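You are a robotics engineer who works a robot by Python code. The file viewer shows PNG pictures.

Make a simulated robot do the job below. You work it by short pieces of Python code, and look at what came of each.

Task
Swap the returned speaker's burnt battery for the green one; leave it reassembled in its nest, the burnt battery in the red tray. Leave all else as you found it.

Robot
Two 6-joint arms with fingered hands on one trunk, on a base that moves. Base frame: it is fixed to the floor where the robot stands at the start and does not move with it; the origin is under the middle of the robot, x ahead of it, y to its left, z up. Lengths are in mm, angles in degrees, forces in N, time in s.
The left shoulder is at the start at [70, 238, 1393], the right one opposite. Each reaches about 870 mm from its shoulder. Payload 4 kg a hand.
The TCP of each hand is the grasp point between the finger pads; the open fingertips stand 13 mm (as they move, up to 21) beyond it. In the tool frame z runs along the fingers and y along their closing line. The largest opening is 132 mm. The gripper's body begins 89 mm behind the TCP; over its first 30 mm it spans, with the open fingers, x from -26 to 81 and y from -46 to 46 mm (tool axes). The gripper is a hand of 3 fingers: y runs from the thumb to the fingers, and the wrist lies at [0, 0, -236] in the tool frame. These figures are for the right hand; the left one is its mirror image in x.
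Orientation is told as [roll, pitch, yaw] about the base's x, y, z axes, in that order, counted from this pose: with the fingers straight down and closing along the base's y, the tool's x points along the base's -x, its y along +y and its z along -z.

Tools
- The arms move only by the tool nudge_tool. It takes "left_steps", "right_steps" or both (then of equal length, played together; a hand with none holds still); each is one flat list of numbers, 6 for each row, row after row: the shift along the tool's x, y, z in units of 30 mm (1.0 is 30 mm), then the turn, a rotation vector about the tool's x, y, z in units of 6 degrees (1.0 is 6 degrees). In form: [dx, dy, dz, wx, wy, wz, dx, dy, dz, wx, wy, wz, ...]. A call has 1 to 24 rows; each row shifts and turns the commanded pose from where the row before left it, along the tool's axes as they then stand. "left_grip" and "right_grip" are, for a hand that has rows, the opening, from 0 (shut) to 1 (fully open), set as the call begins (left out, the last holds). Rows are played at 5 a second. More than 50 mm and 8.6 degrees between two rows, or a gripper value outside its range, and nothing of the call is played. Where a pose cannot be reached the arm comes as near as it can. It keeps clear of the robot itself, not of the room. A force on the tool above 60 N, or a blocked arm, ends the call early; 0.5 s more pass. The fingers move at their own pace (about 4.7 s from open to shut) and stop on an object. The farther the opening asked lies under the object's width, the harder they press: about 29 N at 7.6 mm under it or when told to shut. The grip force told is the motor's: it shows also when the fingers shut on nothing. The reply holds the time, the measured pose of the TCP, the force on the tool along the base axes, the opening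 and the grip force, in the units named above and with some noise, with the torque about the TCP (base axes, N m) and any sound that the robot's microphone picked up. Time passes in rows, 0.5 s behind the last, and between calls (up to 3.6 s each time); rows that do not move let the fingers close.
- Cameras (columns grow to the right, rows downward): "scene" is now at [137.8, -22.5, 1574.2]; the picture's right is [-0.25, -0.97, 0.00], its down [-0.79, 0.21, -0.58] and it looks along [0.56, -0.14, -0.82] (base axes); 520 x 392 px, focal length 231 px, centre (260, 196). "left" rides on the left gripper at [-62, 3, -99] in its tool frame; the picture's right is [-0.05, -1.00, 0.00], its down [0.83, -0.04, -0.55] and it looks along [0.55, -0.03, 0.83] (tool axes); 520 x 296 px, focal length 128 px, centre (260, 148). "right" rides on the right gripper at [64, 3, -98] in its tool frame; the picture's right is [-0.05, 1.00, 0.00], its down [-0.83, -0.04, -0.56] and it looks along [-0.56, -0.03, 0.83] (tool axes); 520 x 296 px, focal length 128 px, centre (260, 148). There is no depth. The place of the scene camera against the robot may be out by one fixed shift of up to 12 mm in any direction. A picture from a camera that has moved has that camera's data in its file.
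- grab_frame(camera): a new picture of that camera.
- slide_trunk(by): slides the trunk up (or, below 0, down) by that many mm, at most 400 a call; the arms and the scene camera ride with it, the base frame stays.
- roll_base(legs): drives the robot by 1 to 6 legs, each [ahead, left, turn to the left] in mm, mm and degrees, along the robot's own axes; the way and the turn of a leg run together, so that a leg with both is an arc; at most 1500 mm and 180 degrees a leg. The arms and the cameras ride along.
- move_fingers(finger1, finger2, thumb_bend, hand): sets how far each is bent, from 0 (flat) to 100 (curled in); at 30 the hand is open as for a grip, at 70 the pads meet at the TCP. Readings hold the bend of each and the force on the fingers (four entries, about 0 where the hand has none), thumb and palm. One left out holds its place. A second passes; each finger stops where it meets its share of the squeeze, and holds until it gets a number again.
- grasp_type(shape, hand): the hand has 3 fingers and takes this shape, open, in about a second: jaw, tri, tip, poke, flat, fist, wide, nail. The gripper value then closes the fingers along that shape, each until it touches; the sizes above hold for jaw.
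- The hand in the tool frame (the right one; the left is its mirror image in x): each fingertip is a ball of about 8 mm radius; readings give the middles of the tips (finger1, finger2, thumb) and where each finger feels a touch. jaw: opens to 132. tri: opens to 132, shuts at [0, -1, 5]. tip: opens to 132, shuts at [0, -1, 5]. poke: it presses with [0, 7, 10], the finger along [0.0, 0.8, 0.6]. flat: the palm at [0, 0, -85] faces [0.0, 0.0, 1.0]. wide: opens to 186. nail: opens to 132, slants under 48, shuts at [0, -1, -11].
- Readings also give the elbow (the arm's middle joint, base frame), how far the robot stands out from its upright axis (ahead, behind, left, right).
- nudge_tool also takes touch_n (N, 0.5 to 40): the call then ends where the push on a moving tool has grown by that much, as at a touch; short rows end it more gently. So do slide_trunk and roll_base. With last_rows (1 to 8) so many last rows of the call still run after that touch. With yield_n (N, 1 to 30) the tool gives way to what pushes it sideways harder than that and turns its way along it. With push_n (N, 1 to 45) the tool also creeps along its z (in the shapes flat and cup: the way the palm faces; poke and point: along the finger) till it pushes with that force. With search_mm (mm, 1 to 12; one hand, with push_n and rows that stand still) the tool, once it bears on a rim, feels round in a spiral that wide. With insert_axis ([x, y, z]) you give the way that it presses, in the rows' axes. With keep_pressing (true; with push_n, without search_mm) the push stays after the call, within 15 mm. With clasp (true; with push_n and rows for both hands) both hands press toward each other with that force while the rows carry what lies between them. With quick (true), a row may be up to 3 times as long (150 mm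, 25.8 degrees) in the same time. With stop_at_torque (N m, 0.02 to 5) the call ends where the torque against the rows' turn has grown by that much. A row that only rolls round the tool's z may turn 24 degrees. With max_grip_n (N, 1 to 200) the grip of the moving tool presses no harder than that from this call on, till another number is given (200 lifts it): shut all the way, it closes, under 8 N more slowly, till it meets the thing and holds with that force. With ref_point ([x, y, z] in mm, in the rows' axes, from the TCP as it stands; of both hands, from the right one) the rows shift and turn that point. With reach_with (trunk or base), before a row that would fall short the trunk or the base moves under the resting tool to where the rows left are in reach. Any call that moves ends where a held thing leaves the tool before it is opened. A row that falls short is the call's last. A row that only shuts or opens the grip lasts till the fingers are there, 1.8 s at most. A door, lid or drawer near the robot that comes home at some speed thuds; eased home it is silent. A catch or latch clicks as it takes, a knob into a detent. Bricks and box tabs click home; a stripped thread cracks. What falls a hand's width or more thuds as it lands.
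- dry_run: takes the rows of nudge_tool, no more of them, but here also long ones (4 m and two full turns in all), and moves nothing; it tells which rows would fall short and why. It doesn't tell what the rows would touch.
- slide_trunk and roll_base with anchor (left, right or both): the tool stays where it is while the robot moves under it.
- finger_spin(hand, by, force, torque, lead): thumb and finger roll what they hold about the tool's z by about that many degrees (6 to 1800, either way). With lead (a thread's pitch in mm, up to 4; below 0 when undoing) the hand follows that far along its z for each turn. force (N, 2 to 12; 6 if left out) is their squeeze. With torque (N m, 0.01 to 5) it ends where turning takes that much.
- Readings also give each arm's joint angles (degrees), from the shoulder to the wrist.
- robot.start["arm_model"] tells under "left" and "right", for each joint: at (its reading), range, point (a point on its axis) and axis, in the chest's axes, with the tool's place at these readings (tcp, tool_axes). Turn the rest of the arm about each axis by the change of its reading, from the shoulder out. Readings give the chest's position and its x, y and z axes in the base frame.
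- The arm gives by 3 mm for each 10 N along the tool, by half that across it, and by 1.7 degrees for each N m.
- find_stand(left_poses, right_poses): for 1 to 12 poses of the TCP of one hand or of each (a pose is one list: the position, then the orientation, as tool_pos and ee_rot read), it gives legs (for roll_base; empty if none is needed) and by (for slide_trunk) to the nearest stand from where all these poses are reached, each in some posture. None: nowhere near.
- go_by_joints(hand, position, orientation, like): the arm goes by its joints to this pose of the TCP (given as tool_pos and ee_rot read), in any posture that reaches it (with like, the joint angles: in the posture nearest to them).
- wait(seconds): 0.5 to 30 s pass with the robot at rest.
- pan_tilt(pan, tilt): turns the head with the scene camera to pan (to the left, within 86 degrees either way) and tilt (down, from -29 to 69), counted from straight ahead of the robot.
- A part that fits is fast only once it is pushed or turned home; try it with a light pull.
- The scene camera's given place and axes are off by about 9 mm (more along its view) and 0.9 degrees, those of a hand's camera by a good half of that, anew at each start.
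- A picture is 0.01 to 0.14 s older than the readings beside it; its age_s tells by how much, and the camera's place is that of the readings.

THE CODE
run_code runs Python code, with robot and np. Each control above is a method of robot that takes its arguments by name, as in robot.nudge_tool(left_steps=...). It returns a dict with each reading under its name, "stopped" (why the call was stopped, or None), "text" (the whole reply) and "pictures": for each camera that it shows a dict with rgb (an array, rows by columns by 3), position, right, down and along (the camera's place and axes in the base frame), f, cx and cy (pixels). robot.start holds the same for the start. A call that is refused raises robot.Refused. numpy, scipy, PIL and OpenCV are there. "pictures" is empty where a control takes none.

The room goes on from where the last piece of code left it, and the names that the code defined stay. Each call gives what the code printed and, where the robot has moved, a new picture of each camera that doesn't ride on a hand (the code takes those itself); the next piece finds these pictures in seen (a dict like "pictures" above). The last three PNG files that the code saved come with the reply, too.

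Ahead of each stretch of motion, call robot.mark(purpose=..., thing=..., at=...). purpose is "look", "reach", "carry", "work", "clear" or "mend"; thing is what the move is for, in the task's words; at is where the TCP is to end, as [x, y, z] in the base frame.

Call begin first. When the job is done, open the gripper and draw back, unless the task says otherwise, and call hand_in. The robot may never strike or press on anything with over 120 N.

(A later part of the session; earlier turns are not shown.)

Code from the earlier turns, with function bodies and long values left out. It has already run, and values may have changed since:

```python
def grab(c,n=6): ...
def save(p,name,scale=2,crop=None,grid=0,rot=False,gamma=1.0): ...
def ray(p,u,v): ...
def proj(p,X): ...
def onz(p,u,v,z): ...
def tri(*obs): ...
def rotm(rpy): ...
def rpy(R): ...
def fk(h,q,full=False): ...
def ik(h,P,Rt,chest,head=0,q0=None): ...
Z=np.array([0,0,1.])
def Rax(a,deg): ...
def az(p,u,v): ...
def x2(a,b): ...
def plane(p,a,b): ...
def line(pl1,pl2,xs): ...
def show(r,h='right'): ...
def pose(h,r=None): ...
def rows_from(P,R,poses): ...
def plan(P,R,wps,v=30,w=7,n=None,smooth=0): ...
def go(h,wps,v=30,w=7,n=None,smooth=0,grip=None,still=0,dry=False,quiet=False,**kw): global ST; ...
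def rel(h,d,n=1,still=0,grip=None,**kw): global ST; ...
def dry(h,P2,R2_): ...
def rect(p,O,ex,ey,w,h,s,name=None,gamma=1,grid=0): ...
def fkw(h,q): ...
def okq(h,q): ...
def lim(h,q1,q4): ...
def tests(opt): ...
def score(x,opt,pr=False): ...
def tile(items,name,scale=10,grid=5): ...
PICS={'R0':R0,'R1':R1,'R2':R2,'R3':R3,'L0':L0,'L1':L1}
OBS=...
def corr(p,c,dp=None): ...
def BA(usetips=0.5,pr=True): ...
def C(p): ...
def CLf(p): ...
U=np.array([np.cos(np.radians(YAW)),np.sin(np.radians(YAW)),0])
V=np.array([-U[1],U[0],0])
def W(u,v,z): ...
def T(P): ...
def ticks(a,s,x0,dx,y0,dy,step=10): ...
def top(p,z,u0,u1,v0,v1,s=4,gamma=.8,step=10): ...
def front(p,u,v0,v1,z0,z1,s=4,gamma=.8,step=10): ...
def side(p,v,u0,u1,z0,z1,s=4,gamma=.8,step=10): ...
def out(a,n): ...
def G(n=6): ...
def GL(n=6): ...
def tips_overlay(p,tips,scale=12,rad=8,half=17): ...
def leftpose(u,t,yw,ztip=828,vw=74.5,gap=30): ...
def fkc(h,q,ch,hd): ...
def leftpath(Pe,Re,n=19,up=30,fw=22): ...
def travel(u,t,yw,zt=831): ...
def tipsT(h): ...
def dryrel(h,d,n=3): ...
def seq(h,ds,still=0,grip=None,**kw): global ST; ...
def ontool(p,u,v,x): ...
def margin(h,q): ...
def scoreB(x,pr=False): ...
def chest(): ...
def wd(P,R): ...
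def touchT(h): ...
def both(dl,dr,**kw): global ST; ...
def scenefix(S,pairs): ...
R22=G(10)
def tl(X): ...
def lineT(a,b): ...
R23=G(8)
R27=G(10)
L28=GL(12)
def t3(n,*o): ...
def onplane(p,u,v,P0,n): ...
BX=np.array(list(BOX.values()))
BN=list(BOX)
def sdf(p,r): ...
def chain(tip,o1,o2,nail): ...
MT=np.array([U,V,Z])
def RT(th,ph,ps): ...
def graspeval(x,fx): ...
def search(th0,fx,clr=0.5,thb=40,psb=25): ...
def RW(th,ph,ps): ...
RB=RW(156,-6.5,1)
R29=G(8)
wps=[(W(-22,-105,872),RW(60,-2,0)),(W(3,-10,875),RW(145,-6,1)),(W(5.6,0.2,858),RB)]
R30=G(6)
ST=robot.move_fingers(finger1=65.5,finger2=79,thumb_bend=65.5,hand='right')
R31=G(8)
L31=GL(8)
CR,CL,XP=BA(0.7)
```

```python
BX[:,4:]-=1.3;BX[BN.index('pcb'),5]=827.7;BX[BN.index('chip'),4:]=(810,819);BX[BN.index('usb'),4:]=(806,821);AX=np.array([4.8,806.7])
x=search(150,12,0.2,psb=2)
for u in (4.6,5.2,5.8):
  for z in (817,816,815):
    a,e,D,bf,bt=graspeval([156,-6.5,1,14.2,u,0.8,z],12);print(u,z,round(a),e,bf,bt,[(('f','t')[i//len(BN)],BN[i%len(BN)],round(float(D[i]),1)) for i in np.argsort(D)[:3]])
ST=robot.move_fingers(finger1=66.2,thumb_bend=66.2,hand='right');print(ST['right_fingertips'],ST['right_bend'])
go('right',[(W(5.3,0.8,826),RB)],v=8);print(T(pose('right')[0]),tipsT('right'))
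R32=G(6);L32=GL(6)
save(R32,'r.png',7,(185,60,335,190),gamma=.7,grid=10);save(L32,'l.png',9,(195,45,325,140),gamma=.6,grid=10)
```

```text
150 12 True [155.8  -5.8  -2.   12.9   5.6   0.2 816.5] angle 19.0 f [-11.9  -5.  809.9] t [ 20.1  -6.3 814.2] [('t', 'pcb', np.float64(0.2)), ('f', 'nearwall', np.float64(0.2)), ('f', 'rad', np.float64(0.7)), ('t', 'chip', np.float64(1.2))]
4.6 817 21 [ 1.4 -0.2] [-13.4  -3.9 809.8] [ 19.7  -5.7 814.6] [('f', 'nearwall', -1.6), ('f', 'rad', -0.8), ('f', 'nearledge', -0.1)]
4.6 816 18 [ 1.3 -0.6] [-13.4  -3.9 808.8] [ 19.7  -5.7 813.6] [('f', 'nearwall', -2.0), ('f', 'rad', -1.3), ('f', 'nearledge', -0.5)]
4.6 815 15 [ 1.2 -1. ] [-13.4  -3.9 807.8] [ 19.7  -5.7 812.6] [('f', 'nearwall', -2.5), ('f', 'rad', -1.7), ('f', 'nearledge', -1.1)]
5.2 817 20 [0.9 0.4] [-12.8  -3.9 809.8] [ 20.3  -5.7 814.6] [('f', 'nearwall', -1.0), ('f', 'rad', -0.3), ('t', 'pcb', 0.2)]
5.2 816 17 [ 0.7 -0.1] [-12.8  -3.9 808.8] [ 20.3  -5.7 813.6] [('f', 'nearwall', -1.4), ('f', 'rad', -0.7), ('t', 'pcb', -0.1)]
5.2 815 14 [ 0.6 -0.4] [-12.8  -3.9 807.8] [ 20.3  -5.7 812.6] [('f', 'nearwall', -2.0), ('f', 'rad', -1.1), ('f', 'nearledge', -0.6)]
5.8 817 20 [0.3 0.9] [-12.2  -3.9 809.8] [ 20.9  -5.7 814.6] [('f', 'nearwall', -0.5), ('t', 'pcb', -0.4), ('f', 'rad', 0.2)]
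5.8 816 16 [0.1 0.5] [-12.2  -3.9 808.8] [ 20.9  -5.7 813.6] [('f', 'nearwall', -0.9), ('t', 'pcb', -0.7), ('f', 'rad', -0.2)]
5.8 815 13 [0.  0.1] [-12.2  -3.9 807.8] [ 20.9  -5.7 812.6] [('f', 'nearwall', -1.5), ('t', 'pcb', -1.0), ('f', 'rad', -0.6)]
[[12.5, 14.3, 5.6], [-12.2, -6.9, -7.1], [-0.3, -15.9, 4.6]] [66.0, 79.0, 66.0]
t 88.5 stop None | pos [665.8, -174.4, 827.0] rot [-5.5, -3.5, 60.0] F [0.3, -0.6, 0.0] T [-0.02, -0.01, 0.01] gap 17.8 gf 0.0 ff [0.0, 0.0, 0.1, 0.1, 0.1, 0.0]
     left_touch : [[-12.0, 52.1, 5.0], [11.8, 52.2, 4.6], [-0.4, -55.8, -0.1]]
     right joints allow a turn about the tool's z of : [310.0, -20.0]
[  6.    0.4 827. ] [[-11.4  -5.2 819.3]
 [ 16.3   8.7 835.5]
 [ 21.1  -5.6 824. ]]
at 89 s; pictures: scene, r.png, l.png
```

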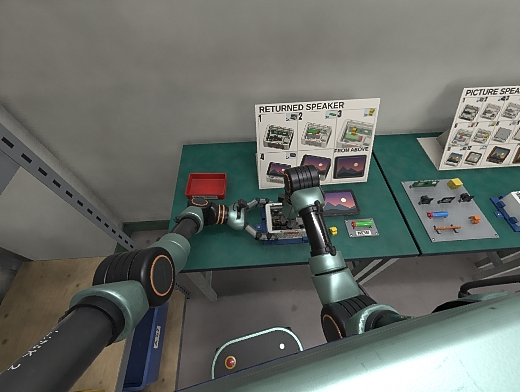

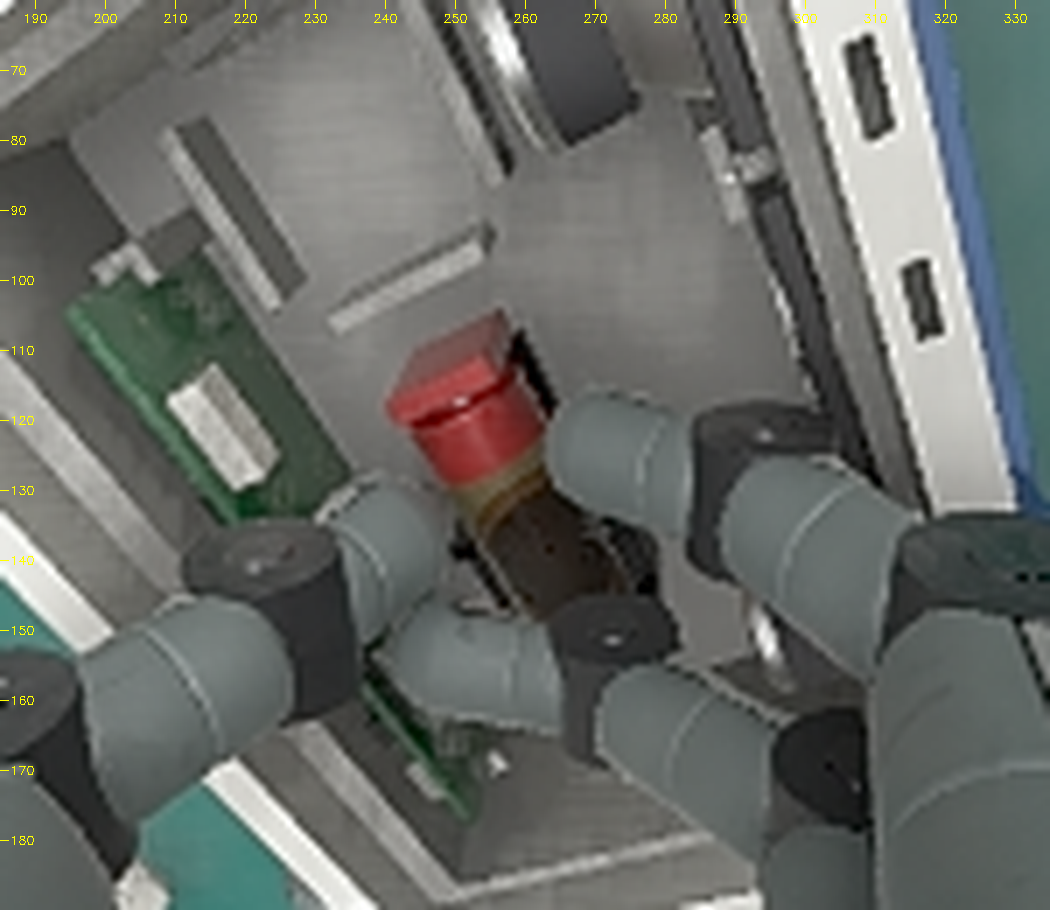

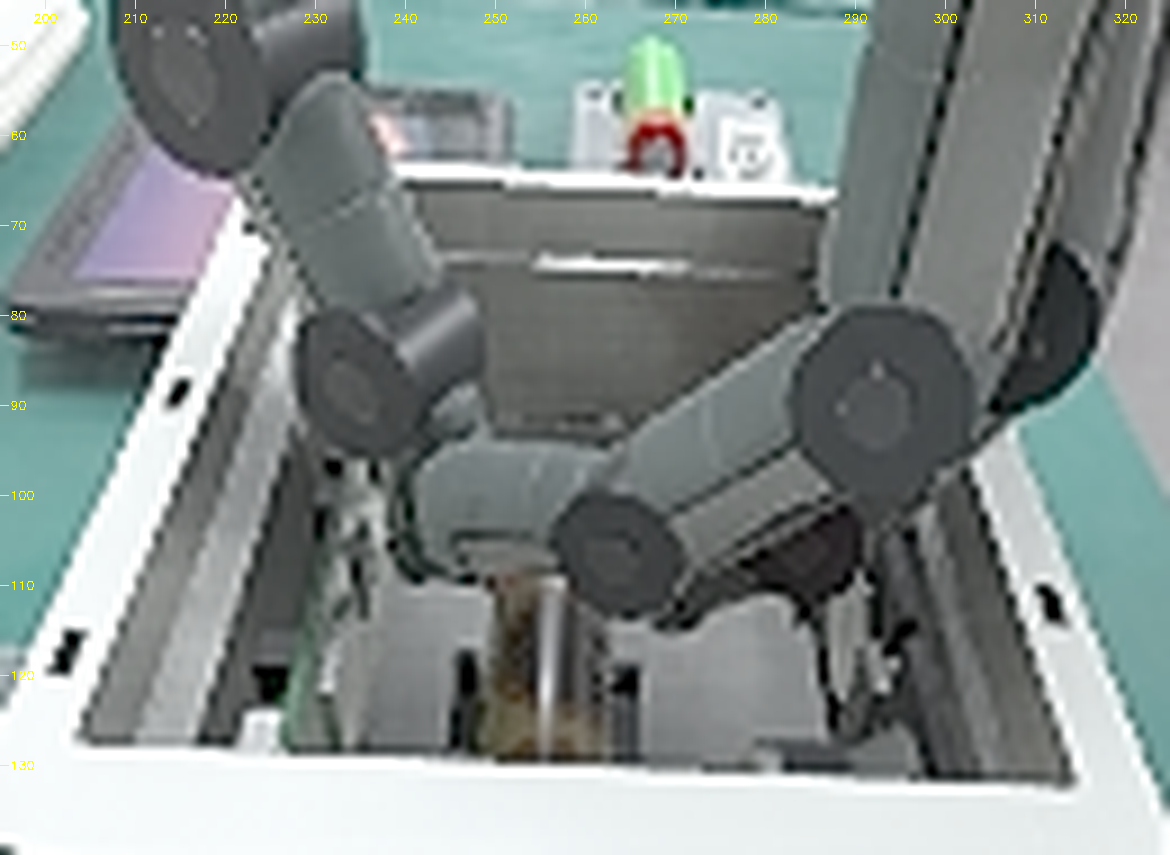

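```python
seq('right',[-2*Z-0.08*U+0.1*V]*6,touch_n=3);print(T(pose('right')[0]),touchT('right'),tipsT('right'));show(ST,'left')
R33=G(6);L33=GL(6)
save(R33,'r.png',7,(185,60,335,190),gamma=.7,grid=10);save(L33,'l.png',9,(195,45,325,140),gamma=.6,grid=10)
```

```text
t 90.0 stop stopped in row 5 (right hand): the force on the tool changed by as much as was asked; the commanded pose now lies on the row's line, as far along as the tool got | pos [666.4, -173.9, 819.9] rot [-5.6, -3.5, 59.9] F [1.2, 0.1, 1.6] T [0.02, 0.06, -0.01] gap 18.5 gf 2.0 ff [2.8, 0.1, 0.0, 0.0, 1.6, 0.1]
     left_touch : [[-12.2, 52.6, 5.6], [12.0, 52.0, 5.3], [0.1, -56.4, -0.2]]
     right_touch : [[14.6, 46.4, -25.8], None, [-4.3, -22.9, -1.7]]
     right joints allow a turn about the tool's z of : [310.0, -20.0]
     stopped in row 5 (right hand) : the force on the tool changed by as much as was asked; the commanded pose now lies on the row's line, as far along as the tool got
[  6.5   1.  819.9] [array([-44.4,   5.8, 840.1]), None, array([ 28.9,  -4.3, 824.1])] [[-11.7  -3.1 811.6]
 [ 16.9   9.2 828.4]
 [ 20.4  -4.8 816.4]]
t 90.0 stop stopped in row 5 (right hand): the force on the tool changed by as much as was asked; the commanded pose now lies on the row's line, as far along as the tool got | pos [669.1, -118.6, 822.4] rot [0.1, -70.9, -96.4] F [-2.3, 1.5, 3.9] T [0.01, -0.09, -0.02] gap 98.3 gf 28.5 ff [12.2, 13.4, 0.1, 0.0, 27.9, 0.1]
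     left_touch : [[-12.2, 52.6, 5.6], [12.0, 52.0, 5.3], [0.1, -56.4, -0.2]]
     right_touch : [[14.6, 46.4, -25.8], None, [-4.3, -22.9, -1.7]]
     right joints allow a turn about the tool's z of : [310.0, -20.0]
     stopped in row 5 (right hand) : the force on the tool changed by as much as was asked; the commanded pose now lies on the row's line, as far along as the tool got
at 90 s; pictures: scene, r.png, l.png
```

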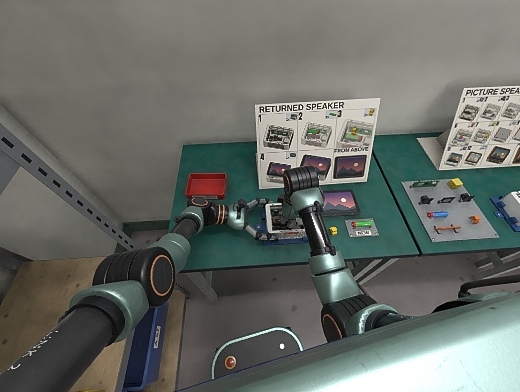

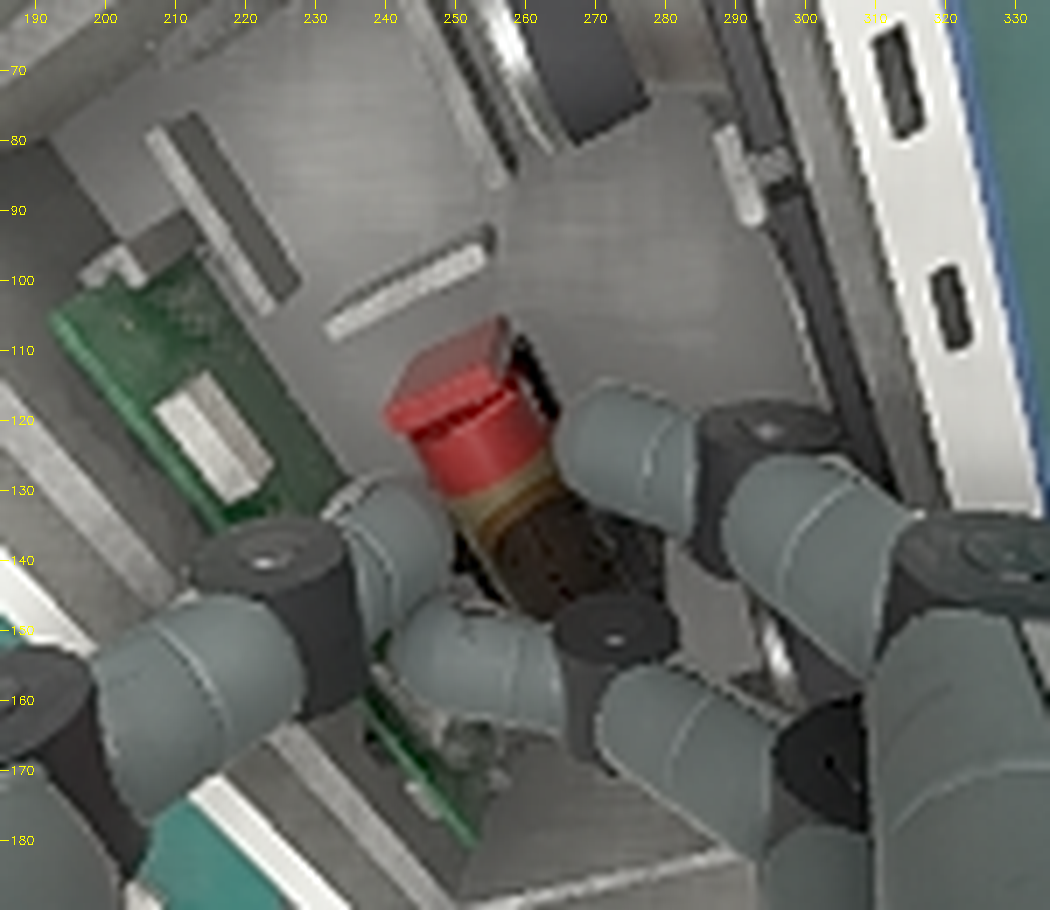

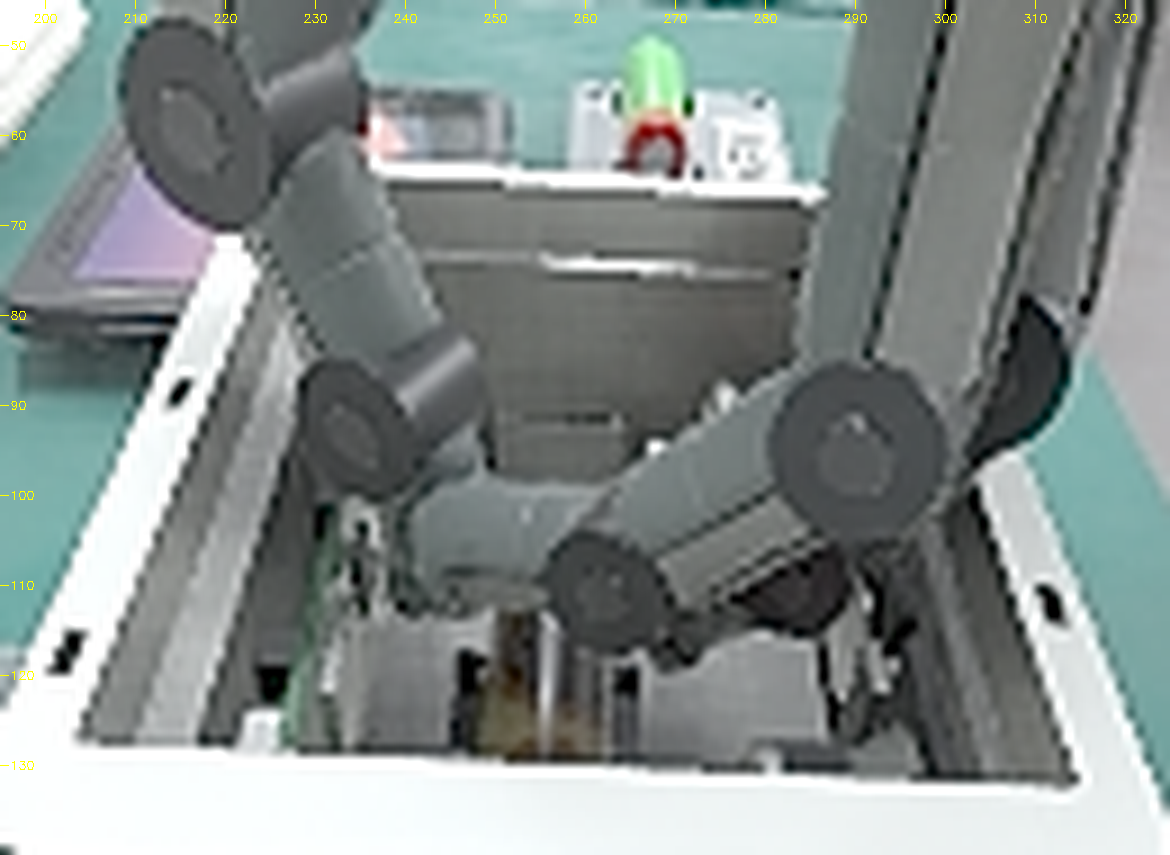

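```python
seq('right',[-1.5*Z])
ST=robot.move_fingers(finger1=67.8,thumb_bend=68.2,hand='right');show(ST);print(ST['right_fingertips'],ST['right_bend']);print(T(pose('right')[0]),touchT('right'),tipsT('right'))
BAT_SEAT=pose('right');R34=G(6);L34=GL(6)
save(R34,'r.png',7,(185,60,335,190),gamma=.7,grid=10)
```

```text
t 90.3 stop None | pos [666.5, -173.7, 819.6] rot [-5.5, -3.5, 59.9] F [2.2, -1.6, 3.6] T [0.01, 0.16, 0.0] gap 18.1 gf 3.5 ff [4.6, 0.0, 0.0, 0.0, 2.2, 0.0]
     left_touch : [[-11.7, 52.0, 6.6], [12.0, 51.3, 5.0], [-0.1, -55.3, -0.7]]
     right_touch : [[15.6, 46.8, -25.4], None, [-4.4, -24.6, -1.7]]
     right joints allow a turn about the tool's z of : [310.0, -20.0]
t 91.5 stop None | pos [665.9, -174.0, 821.0] rot [-5.7, -3.5, 60.0] F [2.8, -2.1, 1.0] T [0.0, 0.03, 0.02] gap 15.2 gf 2.6 ff [1.0, 0.1, 0.0, 0.0, 5.0, 0.0]
     left_mean force : [-1.91, 2.21, 4.33]
     left_touch : [[-12.1, 51.9, 5.2], [12.0, 52.5, 4.7], [-0.4, -56.2, 0.1]]
     right_mean force : [1.57, -0.98, 2.01]
     right_touch : [[15.2, 45.6, -28.1], None, [-2.5, -8.8, 3.8]]
[[11.5, 14.9, 6.8], [-12.1, -5.3, -6.3], [0.0, -11.9, 3.4]] [65.0, 78.0, 68.0]
[  6.    0.8 821. ] [array([-44.7,   4.7, 843.5]), None, array([ 15.5,  -0.4, 818.3])] [[-11.3  -3.7 812.1]
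 [ 14.9   9.7 828.5]
 [ 17.3  -3.9 818.8]]
at 91 s; pictures: scene, r.png
```

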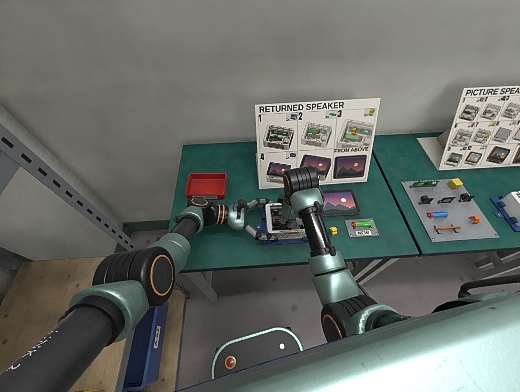

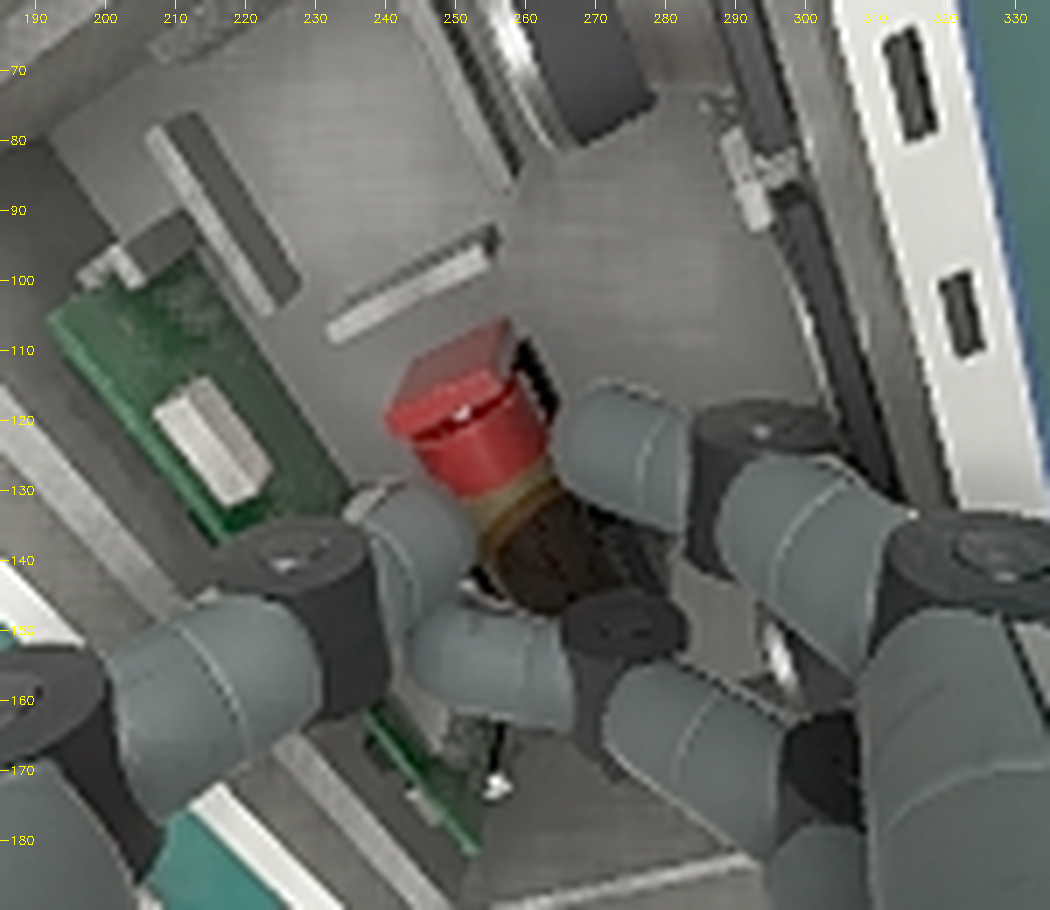

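```python
robot.mark(purpose='mend',thing='burnt battery',at=list(W(5.6,0.8,817.5)))
def mf(**k):
    global ST
    ST=robot.move_fingers(hand='right',**k)
    print('mf',k,ST['stopped'],'bend',ST['right_bend'],'tips',ST['right_fingertips'],'ff',ST['right_finger forces'],'F',ST.get('right_mean force'),ST.get('heard'));print('   tcp',T(pose('right')[0]),'touch',touchT('right'),'tips',tipsT('right').round(1).tolist())
mf(thumb_bend=66.6,finger2=77.8)
mf(finger1=66.9)
seq('right',[-1*Z]*2,still=2);print(T(pose('right')[0]),touchT('right'),tipsT('right'))
R34=G(6);save(R34,'r.png',10,(210,85,310,165),gamma=.7,grid=10)
```

```text
mf {'thumb_bend': 66.6, 'finger2': 77.8} None bend [67.0, 77.0, 67.0] tips [[12.1, 13.2, 5.2], [-11.9, -4.5, -3.9], [-0.5, -14.6, 4.1]] ff [1.8, 0.0, 0.0, 0.0, 0.8, 0.0] F [0.93, -0.44, 0.82] None
   tcp [  5.5   1.  820.9] touch [array([-45.9,   4.7, 843.3]), None, array([ 29.4,  -7.5, 825.5])] tips [[-10.7, -4.6, 813.7], [13.9, 10.1, 826.0], [19.5, -4.3, 818.3]]
mf {'finger1': 66.9} None bend [70.0, 77.0, 64.0] tips [[12.5, 10.0, 3.5], [-11.6, -3.0, -3.1], [0.5, -16.6, 2.9]] ff [1.4, 0.0, 0.1, 0.1, 1.9, 0.0] F [1.81, -0.61, 1.48] None
   tcp [  3.5   1.2 819.4] touch [array([-46.2,   5.4, 842. ]), None, array([ 31.5,  -8.8, 826.7])] tips [[-10.2, -6.1, 814.2], [10.5, 10.6, 823.5], [18.7, -5.9, 818.0]]
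t 95.4 stop None | pos [663.7, -174.1, 819.8] rot [-5.5, -3.5, 59.8] F [-1.1, 0.7, 5.1] T [-0.03, 0.01, -0.05] gap 15.2 gf 4.5 ff [4.0, 0.0, 0.0, 0.0, 5.6, 0.1]
     left_mean force : [-1.06, 1.08, 3.65]
     left_touch : [[-11.5, 52.3, 5.3], [12.2, 53.3, 5.1], [-0.2, -56.0, -0.7]]
     right_mean force : [0.17, 0.48, 3.65]
     right_touch : [[16.0, 44.4, -27.3], None, [-3.3, -30.8, -4.5]]
     right joints allow a turn about the tool's z of : [310.0, -20.0]
[  3.9   0.4 819.8] [array([-46. ,   3.3, 841.7]), None, array([ 32.7,  -9.1, 827.4])] [[-11.6  -5.6 814.8]
 [ 12.    9.8 823.6]
 [ 18.5  -5.1 818.4]]
at 95 s; pictures: scene, r.png
```

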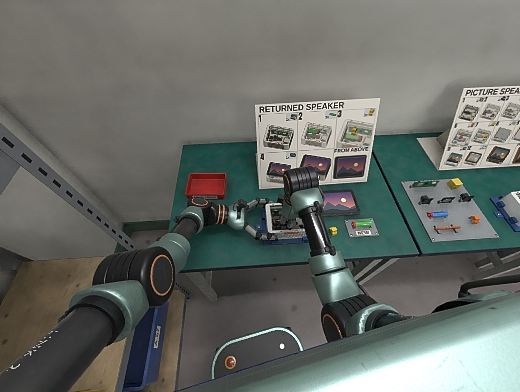

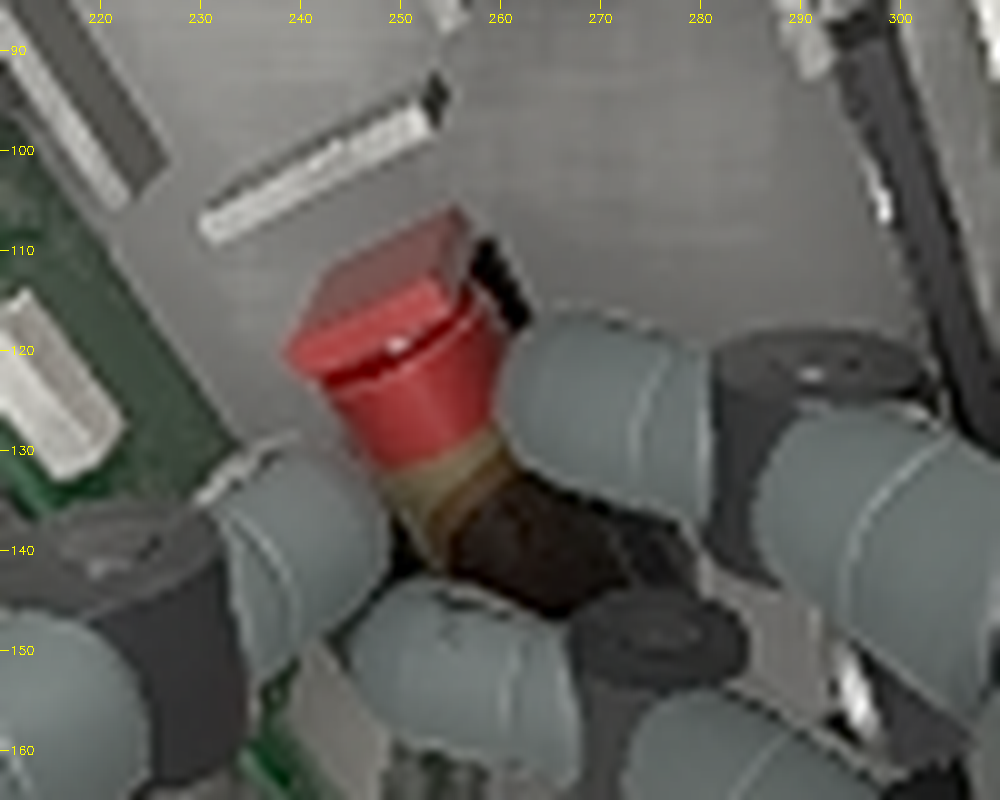

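```python
def st(): print('bend',ST['right_bend'],'tips',ST['right_fingertips'],'\n   tcp',T(pose('right')[0]),'touch',touchT('right'),'tips',tipsT('right').round(1).tolist(),'chest',ST['chest position'])
seq('right',[2*Z]*2,still=2);st()
R35=G(6);L35=GL(6);tile([(R33,(215,95,335,165),6),(R35,(215,95,335,165),6)],'r.png',grid=10);save(L35,'l.png',9,(195,45,325,140),gamma=.6,grid=10)
```

```text
t 96.6 stop stopped in row 2 (right hand): the held thing left the tool; the commanded pose is now the measured one | pos [666.3, -173.9, 822.4] rot [-5.7, -3.5, 60.0] F [2.3, 0.1, 0.9] T [0.04, 0.09, 0.02] gap 17.9 gf 1.6 ff [2.9, 0.0, 0.1, 0.0, 0.1, 0.0]
     left_touch : [[-12.3, 51.6, 5.3], [11.7, 52.8, 4.6], [-0.6, -56.0, 0.4]]
     right_touch : [[15.8, 45.3, -23.1], None, None]
     right joints allow a turn about the tool's z of : [310.0, -20.0]
     stopped in row 2 (right hand) : the held thing left the tool; the commanded pose is now the measured one
bend [64.0, 77.0, 67.0] tips [[12.8, 16.8, 7.0], [-12.0, -4.0, -2.7], [0.7, -14.0, 3.6]] 
   tcp [  6.4   0.9 822.4] touch [array([-43.8,   4.2, 839.9]), None, None] tips [[-13.1, -3.9, 813.0], [14.5, 10.3, 826.2], [19.3, -5.2, 820.2]] chest [176.4, -11.1, 1318.9]
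at 97 s; pictures: scene, r.png, l.png
```

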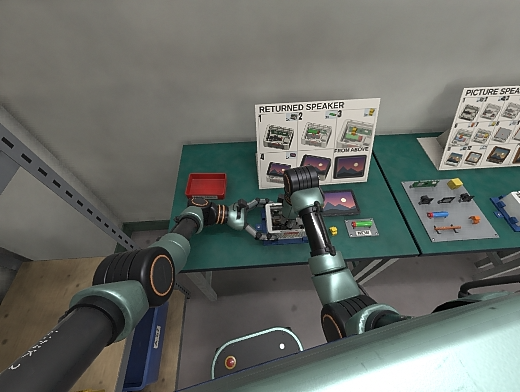

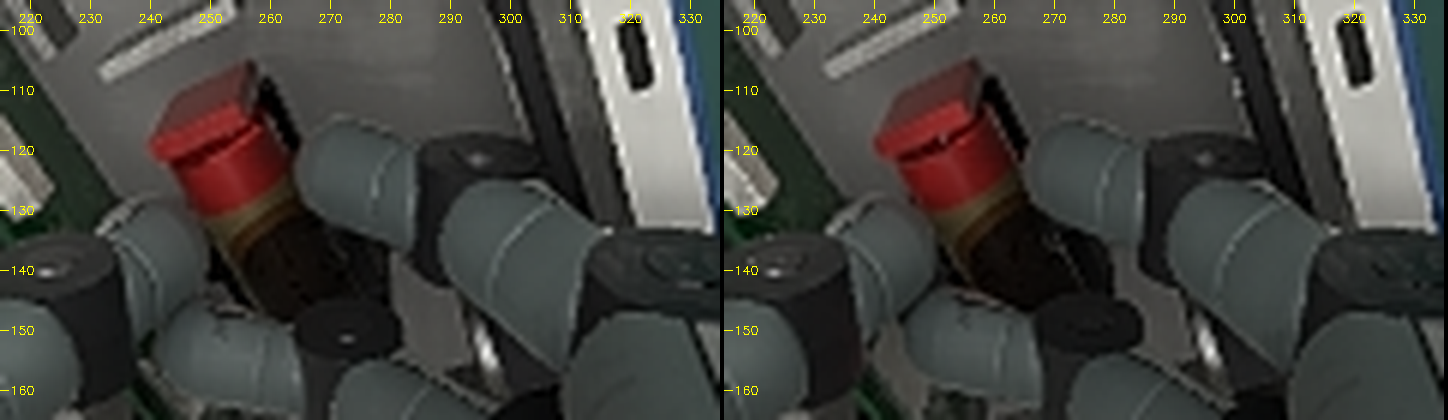

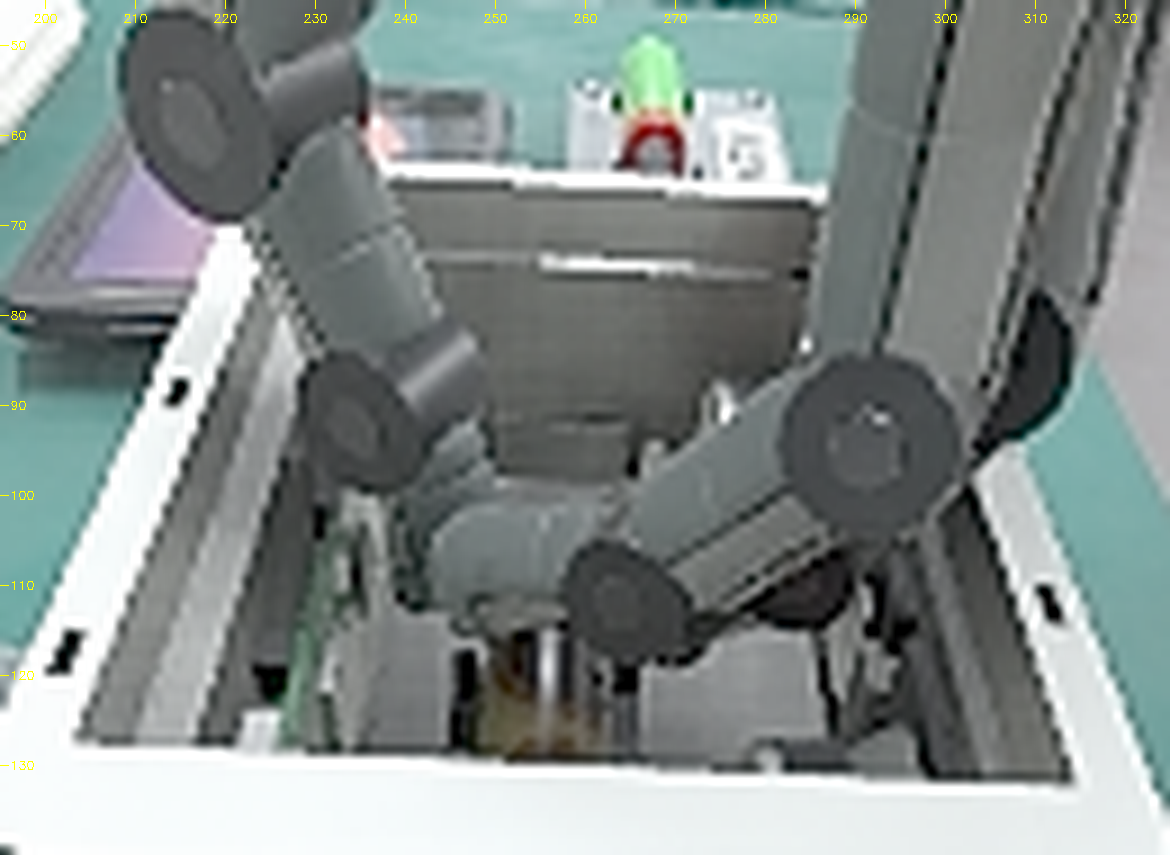

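```python
def chain(tip,o1,o2,nail):
    tip=np.array(tip,float);a=tip+o1;b=tip+o2
    p=np.vstack([np.linspace(tip,a,13),np.linspace(a,b,18),tip+nail+[4.5,0,0],tip+nail-[4.5,0,0]]);r=np.r_[np.linspace(8,8.6,13),np.full(18,10.2),0.5,0.5];return p,r
BX[BN.index('rad'),1]=-38.5;BX[BN.index('pcb'),0]=32.2
def rep(x,fx=12):
    a,e,D,bf,bt=graspeval(x,fx);print(np.array(x),round(a),e,bf,bt,[(('f','t')[i//len(BN)],BN[i%len(BN)],round(float(D[i]),1)) for i in np.argsort(D)[:3]])
rep([156.4,-6.5,1,13.2,6.4,1,820.])
for c in (0.3,0.8):
    for th0,fx in [(150,12),(210,-12)]: search(th0,fx,c,psb=25)
for th in (156,150,145,140): search(th,12,0.5,thb=0.01,psb=15)
```

```text
[156.4  -6.5   1.   13.2   6.4   1.  820. ] 31 [0.1 2.5] [-11.1  -4.1 812.9] [ 21.1  -5.2 817.5] [('t', 'pcb', -0.4), ('f', 'nearwall', 0.3), ('t', 'chip', 1.0)]
150 12 True [155.   -5.5   1.4  11.7   5.6   0.2 818.3] angle 24.1 f [-11.5  -4.7 811.5] t [ 19.4  -6.  815.5] [('t', 'pcb', np.float64(0.3)), ('f', 'nearwall', np.float64(0.3)), ('f', 'nearledge', np.float64(1.5)), ('t', 'chip', np.float64(1.9))]
210 -12 True [205.   -5.5  -1.4  11.7   5.6 -10.2 818.3] angle 24.1 f [-11.5  -5.3 811.5] t [ 19.4  -4.  815.5] [('t', 'pcb', np.float64(0.3)), ('f', 'nearwall', np.float64(0.3)), ('f', 'nearledge', np.float64(1.5)), ('t', 'chip', np.float64(1.9))]
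150 12 True [154.2  -5.3  -1.2  11.2   5.6   0.2 818.6] angle 26.1 f [-11.3  -4.8 812.1] t [ 19.1  -6.2 815.9] [('t', 'pcb', np.float64(0.8)), ('f', 'nearwall', np.float64(0.8)), ('f', 'nearledge', np.float64(2.0)), ('t', 'chip', np.float64(2.4))]
210 -12 True [205.8  -5.3   1.2  11.2   5.6 -10.2 818.6] angle 26.1 f [-11.3  -5.2 812.1] t [ 19.1  -3.7 815.9] [('t', 'pcb', np.float64(0.8)), ('f', 'nearwall', np.float64(0.8)), ('f', 'nearledge', np.float64(2.0)), ('t', 'chip', np.float64(2.4))]
156 12 True [156.   -5.3   0.2  11.4   5.5   0.5 818.5] angle 25.1 f [-11.4  -4.9 811.9] t [ 19.2  -5.5 815.7] [('t', 'pcb', np.float64(0.5)), ('f', 'nearwall', np.float64(0.5)), ('f', 'nearledge', np.float64(1.7)), ('t', 'chip', np.float64(2.2))]
150 12 True [150.   -5.3  -5.1  12.3   6.1   0.2 817.4] angle 26.4 f [-11.6  -3.6 811. ] t [ 19.5  -7.7 815.3] [('f', 'nearwall', np.float64(0.5)), ('t', 'pcb', np.float64(0.5)), ('f', 'nearledge', np.float64(1.6)), ('f', 'lipN', np.float64(1.9))]
145 12 True [145.   -4.1 -15.   13.2   6.6  -0.8 815.9] angle 30.4 f [-11.9  -3.5 810.1] t [ 19.5 -10.4 815.3] [('f', 'nearwall', np.float64(0.5)), ('t', 'pcb', np.float64(0.5)), ('f', 'lipN', np.float64(1.3)), ('f', 'nearledge', np.float64(1.5))]
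140 12 True [140.   -1.5 -15.   13.3   7.2  -1.5 816.6] angle 37.8 f [-11.6  -2.6 811.2] t [ 19.3 -12.3 815.7] [('t', 'pcb', np.float64(0.5)), ('t', 'stop', np.float64(0.5)), ('f', 'lipN', np.float64(0.5)), ('t', 'conn', np.float64(1.2))]
at 97 s; pictures: none, as the robot has not moved
```

```python
RB=RW(155,-5.2,0)
go('right',[(W(6,0.3,828),RB)],v=4,max_grip_n=14)
mf(finger1=66.7,thumb_bend=66.7,finger2=78.3)
go('right',[(W(5.7,0.3,822),RB)],v=3,still=1);st()
```

```text
t 97.5 stop None | pos [664.4, -174.1, 827.6] rot [-4.7, -2.1, 58.4] F [-0.8, 0.3, -0.7] T [0.04, -0.01, -0.02] gap 15.0 gf 0.1 ff [0.1, 0.0, 0.1, 0.1, 0.0, 0.1]
     left_touch : [[-11.4, 51.5, 5.2], [11.8, 53.1, 5.4], [0.2, -55.7, -0.2]]
     right joints allow a turn about the tool's z of : [310.0, -20.0]
mf {'finger1': 66.7, 'thumb_bend': 66.7, 'finger2': 78.3} None bend [67.0, 78.0, 66.0] tips [[11.8, 13.5, 4.7], [-12.3, -4.7, -5.2], [-0.8, -15.9, 3.8]] ff [0.0, 0.0, 0.1, 0.2, 0.0, 0.0] F [-0.09, 0.21, 0.05] None
   tcp [  4.1  -0.6 827.1] touch [] tips [[-12.6, -5.6, 820.9], [13.1, 8.5, 833.1], [19.1, -6.7, 824.6]]
t 99.1 stop None | pos [664.8, -174.0, 822.4] rot [-4.7, -2.1, 58.4] F [1.0, -0.2, 0.5] T [-0.01, 0.04, 0.01] gap 17.4 gf 0.3 ff [0.1, 0.0, 0.0, 0.0, 0.1, 0.0]
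     left_touch : [[-11.4, 52.3, 5.2], [12.0, 53.2, 5.8], [0.3, -56.1, 0.1]]
     right joints allow a turn about the tool's z of : [310.0, -20.0]
bend [67.0, 78.0, 66.0] tips [[11.8, 13.5, 4.7], [-12.3, -4.7, -5.2], [-0.8, -15.9, 3.8]] 
   tcp [  5.    0.7 822.4] touch [] tips [[-11.8, -4.3, 816.2], [13.9, 9.8, 828.4], [20.0, -5.3, 819.9]] chest [176.2, -11.0, 1318.9]
at 99 s; pictures: scene
```

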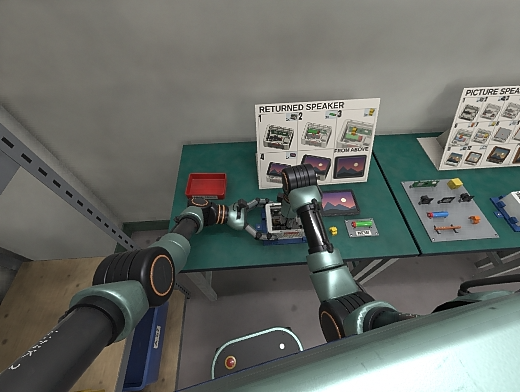

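```python
mf(finger1=67.1,thumb_bend=67.4)
seq('right',[-1.2*Z+0.3*U]*2+[-1*Z]*2,still=2);st()
R36=G(6);save(R36,'r.png',10,(210,85,310,165),gamma=.7,grid=10)
```

```text
mf {'finger1': 67.1, 'thumb_bend': 67.4} None bend [67.0, 78.0, 67.0] tips [[11.6, 13.1, 5.2], [-12.3, -4.7, -5.2], [0.0, -15.1, 5.2]] ff [0.1, 0.0, 0.0, 0.0, 0.0, 0.1] F [-0.32, -0.25, 0.1] None
   tcp [  5.3   0.7 822.6] touch [] tips [[-11.0, -4.3, 815.9], [14.2, 9.9, 828.6], [19.3, -5.7, 818.7]]
t 101.7 stop None | pos [665.8, -174.1, 819.8] rot [-4.9, -2.1, 58.5] F [0.0, -0.8, 3.4] T [-0.04, -0.08, 0.01] gap 14.5 gf 2.5 ff [0.1, 0.0, 0.0, 0.1, 4.7, 0.0]
     left_mean force : [-1.59, 1.67, 3.4]
     left_touch : [[-11.8, 51.8, 4.9], [12.7, 53.3, 5.6], [0.5, -55.8, -0.1]]
     right_mean force : [-0.33, -0.44, 2.3]
     right_touch : [None, None, [0.2, -8.8, 7.1]]
     right joints allow a turn about the tool's z of : [310.0, -20.0]
bend [67.0, 78.0, 68.0] tips [[11.6, 13.1, 5.2], [-12.3, -4.7, -5.2], [-0.5, -14.1, 4.7]] 
   tcp [  6.    0.7 819.8] touch [None, None, array([ 14.5,  -3.2, 813.5])] tips [[-10.3, -4.3, 813.1], [14.9, 9.9, 825.8], [19.3, -4.8, 816.3]] chest [176.0, -11.0, 1319.0]
at 102 s; pictures: scene, r.png
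```

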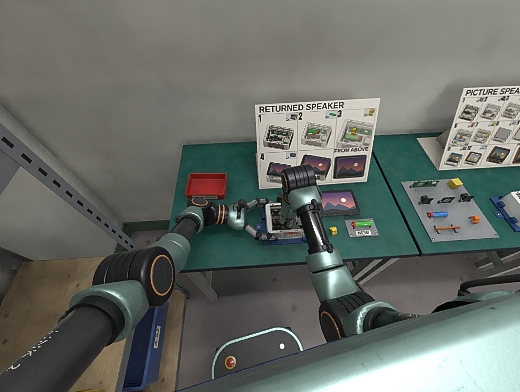

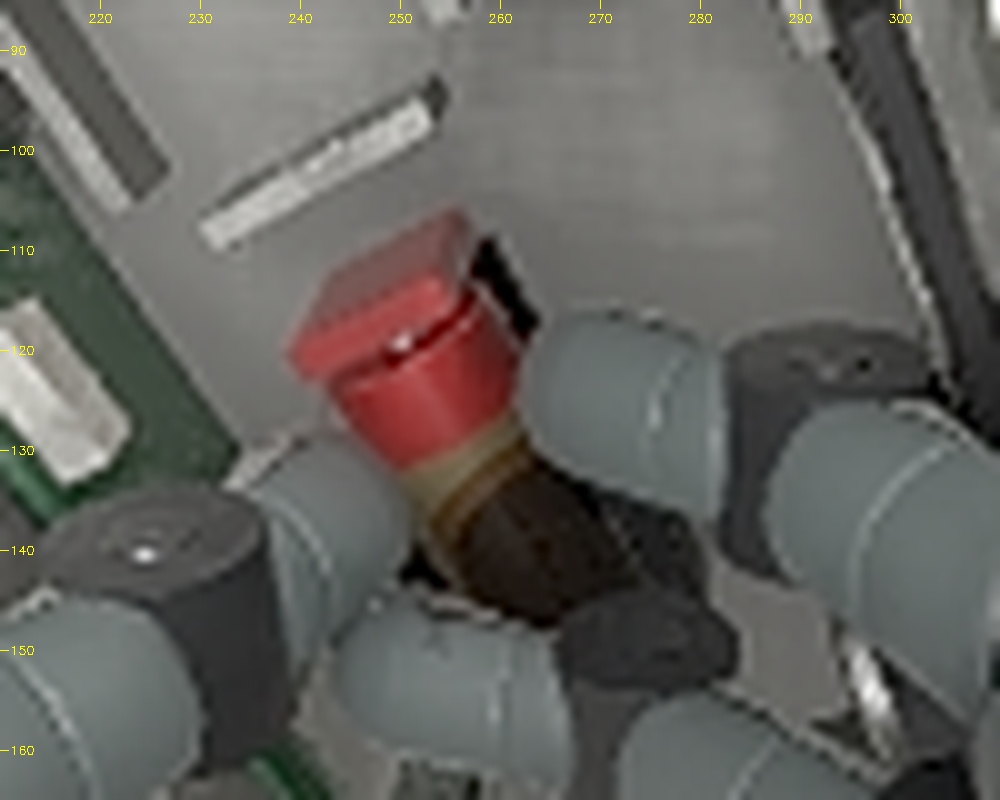

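```python
seq('right',[-0.7*Z+0.6*U,-1.3*Z+0.2*U],still=2);st()
```

```text
t 102.9 stop None | pos [667.5, -173.6, 818.3] rot [-5.1, -2.3, 58.4] F [-2.6, -0.9, 7.6] T [-0.08, -0.15, -0.04] gap 13.6 gf 5.1 ff [1.4, 0.0, 0.1, 0.0, 9.5, 0.1]
     left_mean force : [-0.1, 0.19, 1.65]
     left_touch : [[-12.1, 52.9, 4.9], [12.0, 52.9, 5.7], [0.2, -55.4, -0.7]]
     right_mean force : [-3.54, 0.16, 6.14]
     right_touch : [[9.4, 7.6, 8.3], None, [0.2, -6.0, 5.9]]
     right joints allow a turn about the tool's z of : [310.0, -20.0]
bend [66.0, 77.0, 69.0] tips [[12.2, 14.3, 6.5], [-12.6, -5.0, -4.2], [-0.5, -12.9, 5.2]] 
   tcp [  7.6   1.4 818.3] touch [array([ -2.4,  -3.9, 809. ]), None, array([ 13.5,  -1.4, 813. ])] tips [[-9.8, -3.6, 810.1], [17.0, 10.7, 823.4], [19.9, -3.6, 814.3]] chest [175.9, -10.9, 1318.9]
at 103 s; pictures: scene
```

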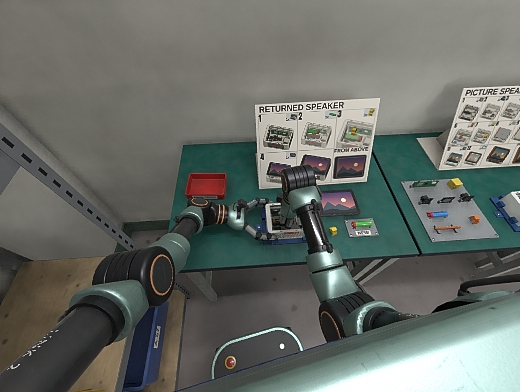

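```python
mf(finger1=68.7,thumb_bend=67.9)
BAT_SEAT=pose('right');R37=G(6)
robot.mark(purpose='carry',thing='burnt battery',at=[875,50,795])
seq('right',[1.5*Z]*4,still=2);st()
R38=G(6);L38=GL(6);tile([(R37,(215,90,300,165),8),(R38,(215,90,300,165),8)],'r.png',grid=10);save(L38,'l.png',9,(195,45,325,140),gamma=.6,grid=10)
```

```text
mf {'finger1': 68.7, 'thumb_bend': 67.9} None bend [70.0, 78.0, 63.0] tips [[11.8, 8.5, 4.3], [-11.9, -4.9, -5.1], [0.2, -17.6, 2.2]] ff [3.9, 0.1, 0.0, 0.0, 9.6, 0.0] F [-5.31, 1.31, 6.27] None
   tcp [  3.4   2.3 816.5] touch [array([ -3.8,  -4.2, 809.3]), None, array([ 32.5, -10.1, 827.6])] tips [[-8.9, -4.8, 811.1], [12.3, 11.0, 822.4], [19.3, -5.3, 815.7]]
t 105.2 stop stopped in row 4 (right hand): the held thing left the tool; the commanded pose is now the measured one | pos [664.4, -172.6, 819.8] rot [-4.8, -2.2, 58.4] F [-1.8, 0.4, 1.2] T [-0.03, -0.06, -0.03] gap 14.0 gf 0.7 ff [0.3, 0.0, 0.1, 0.1, 1.7, 0.1]
     left_touch : [[-12.4, 53.3, 5.2], [12.2, 53.1, 5.4], [-0.1, -55.8, 1.3]]
     right_touch : [None, None, [-1.3, -21.4, 1.5]]
     right joints allow a turn about the tool's z of : [310.0, -20.0]
     stopped in row 4 (right hand) : the held thing left the tool; the commanded pose is now the measured one
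bend [69.0, 78.0, 67.0] tips [[12.3, 11.0, 5.1], [-11.9, -4.9, -5.1], [0.1, -16.0, 5.1]] 
   tcp [  4.4   2.  819.8] touch [None, None, array([ 24.4,  -5.9, 820.1])] tips [[-10.2, -4.5, 813.3], [13.4, 10.7, 825.7], [19.3, -4.9, 816.1]] chest [176.3, -11.0, 1318.8]
at 105 s; pictures: scene, r.png, l.png
```

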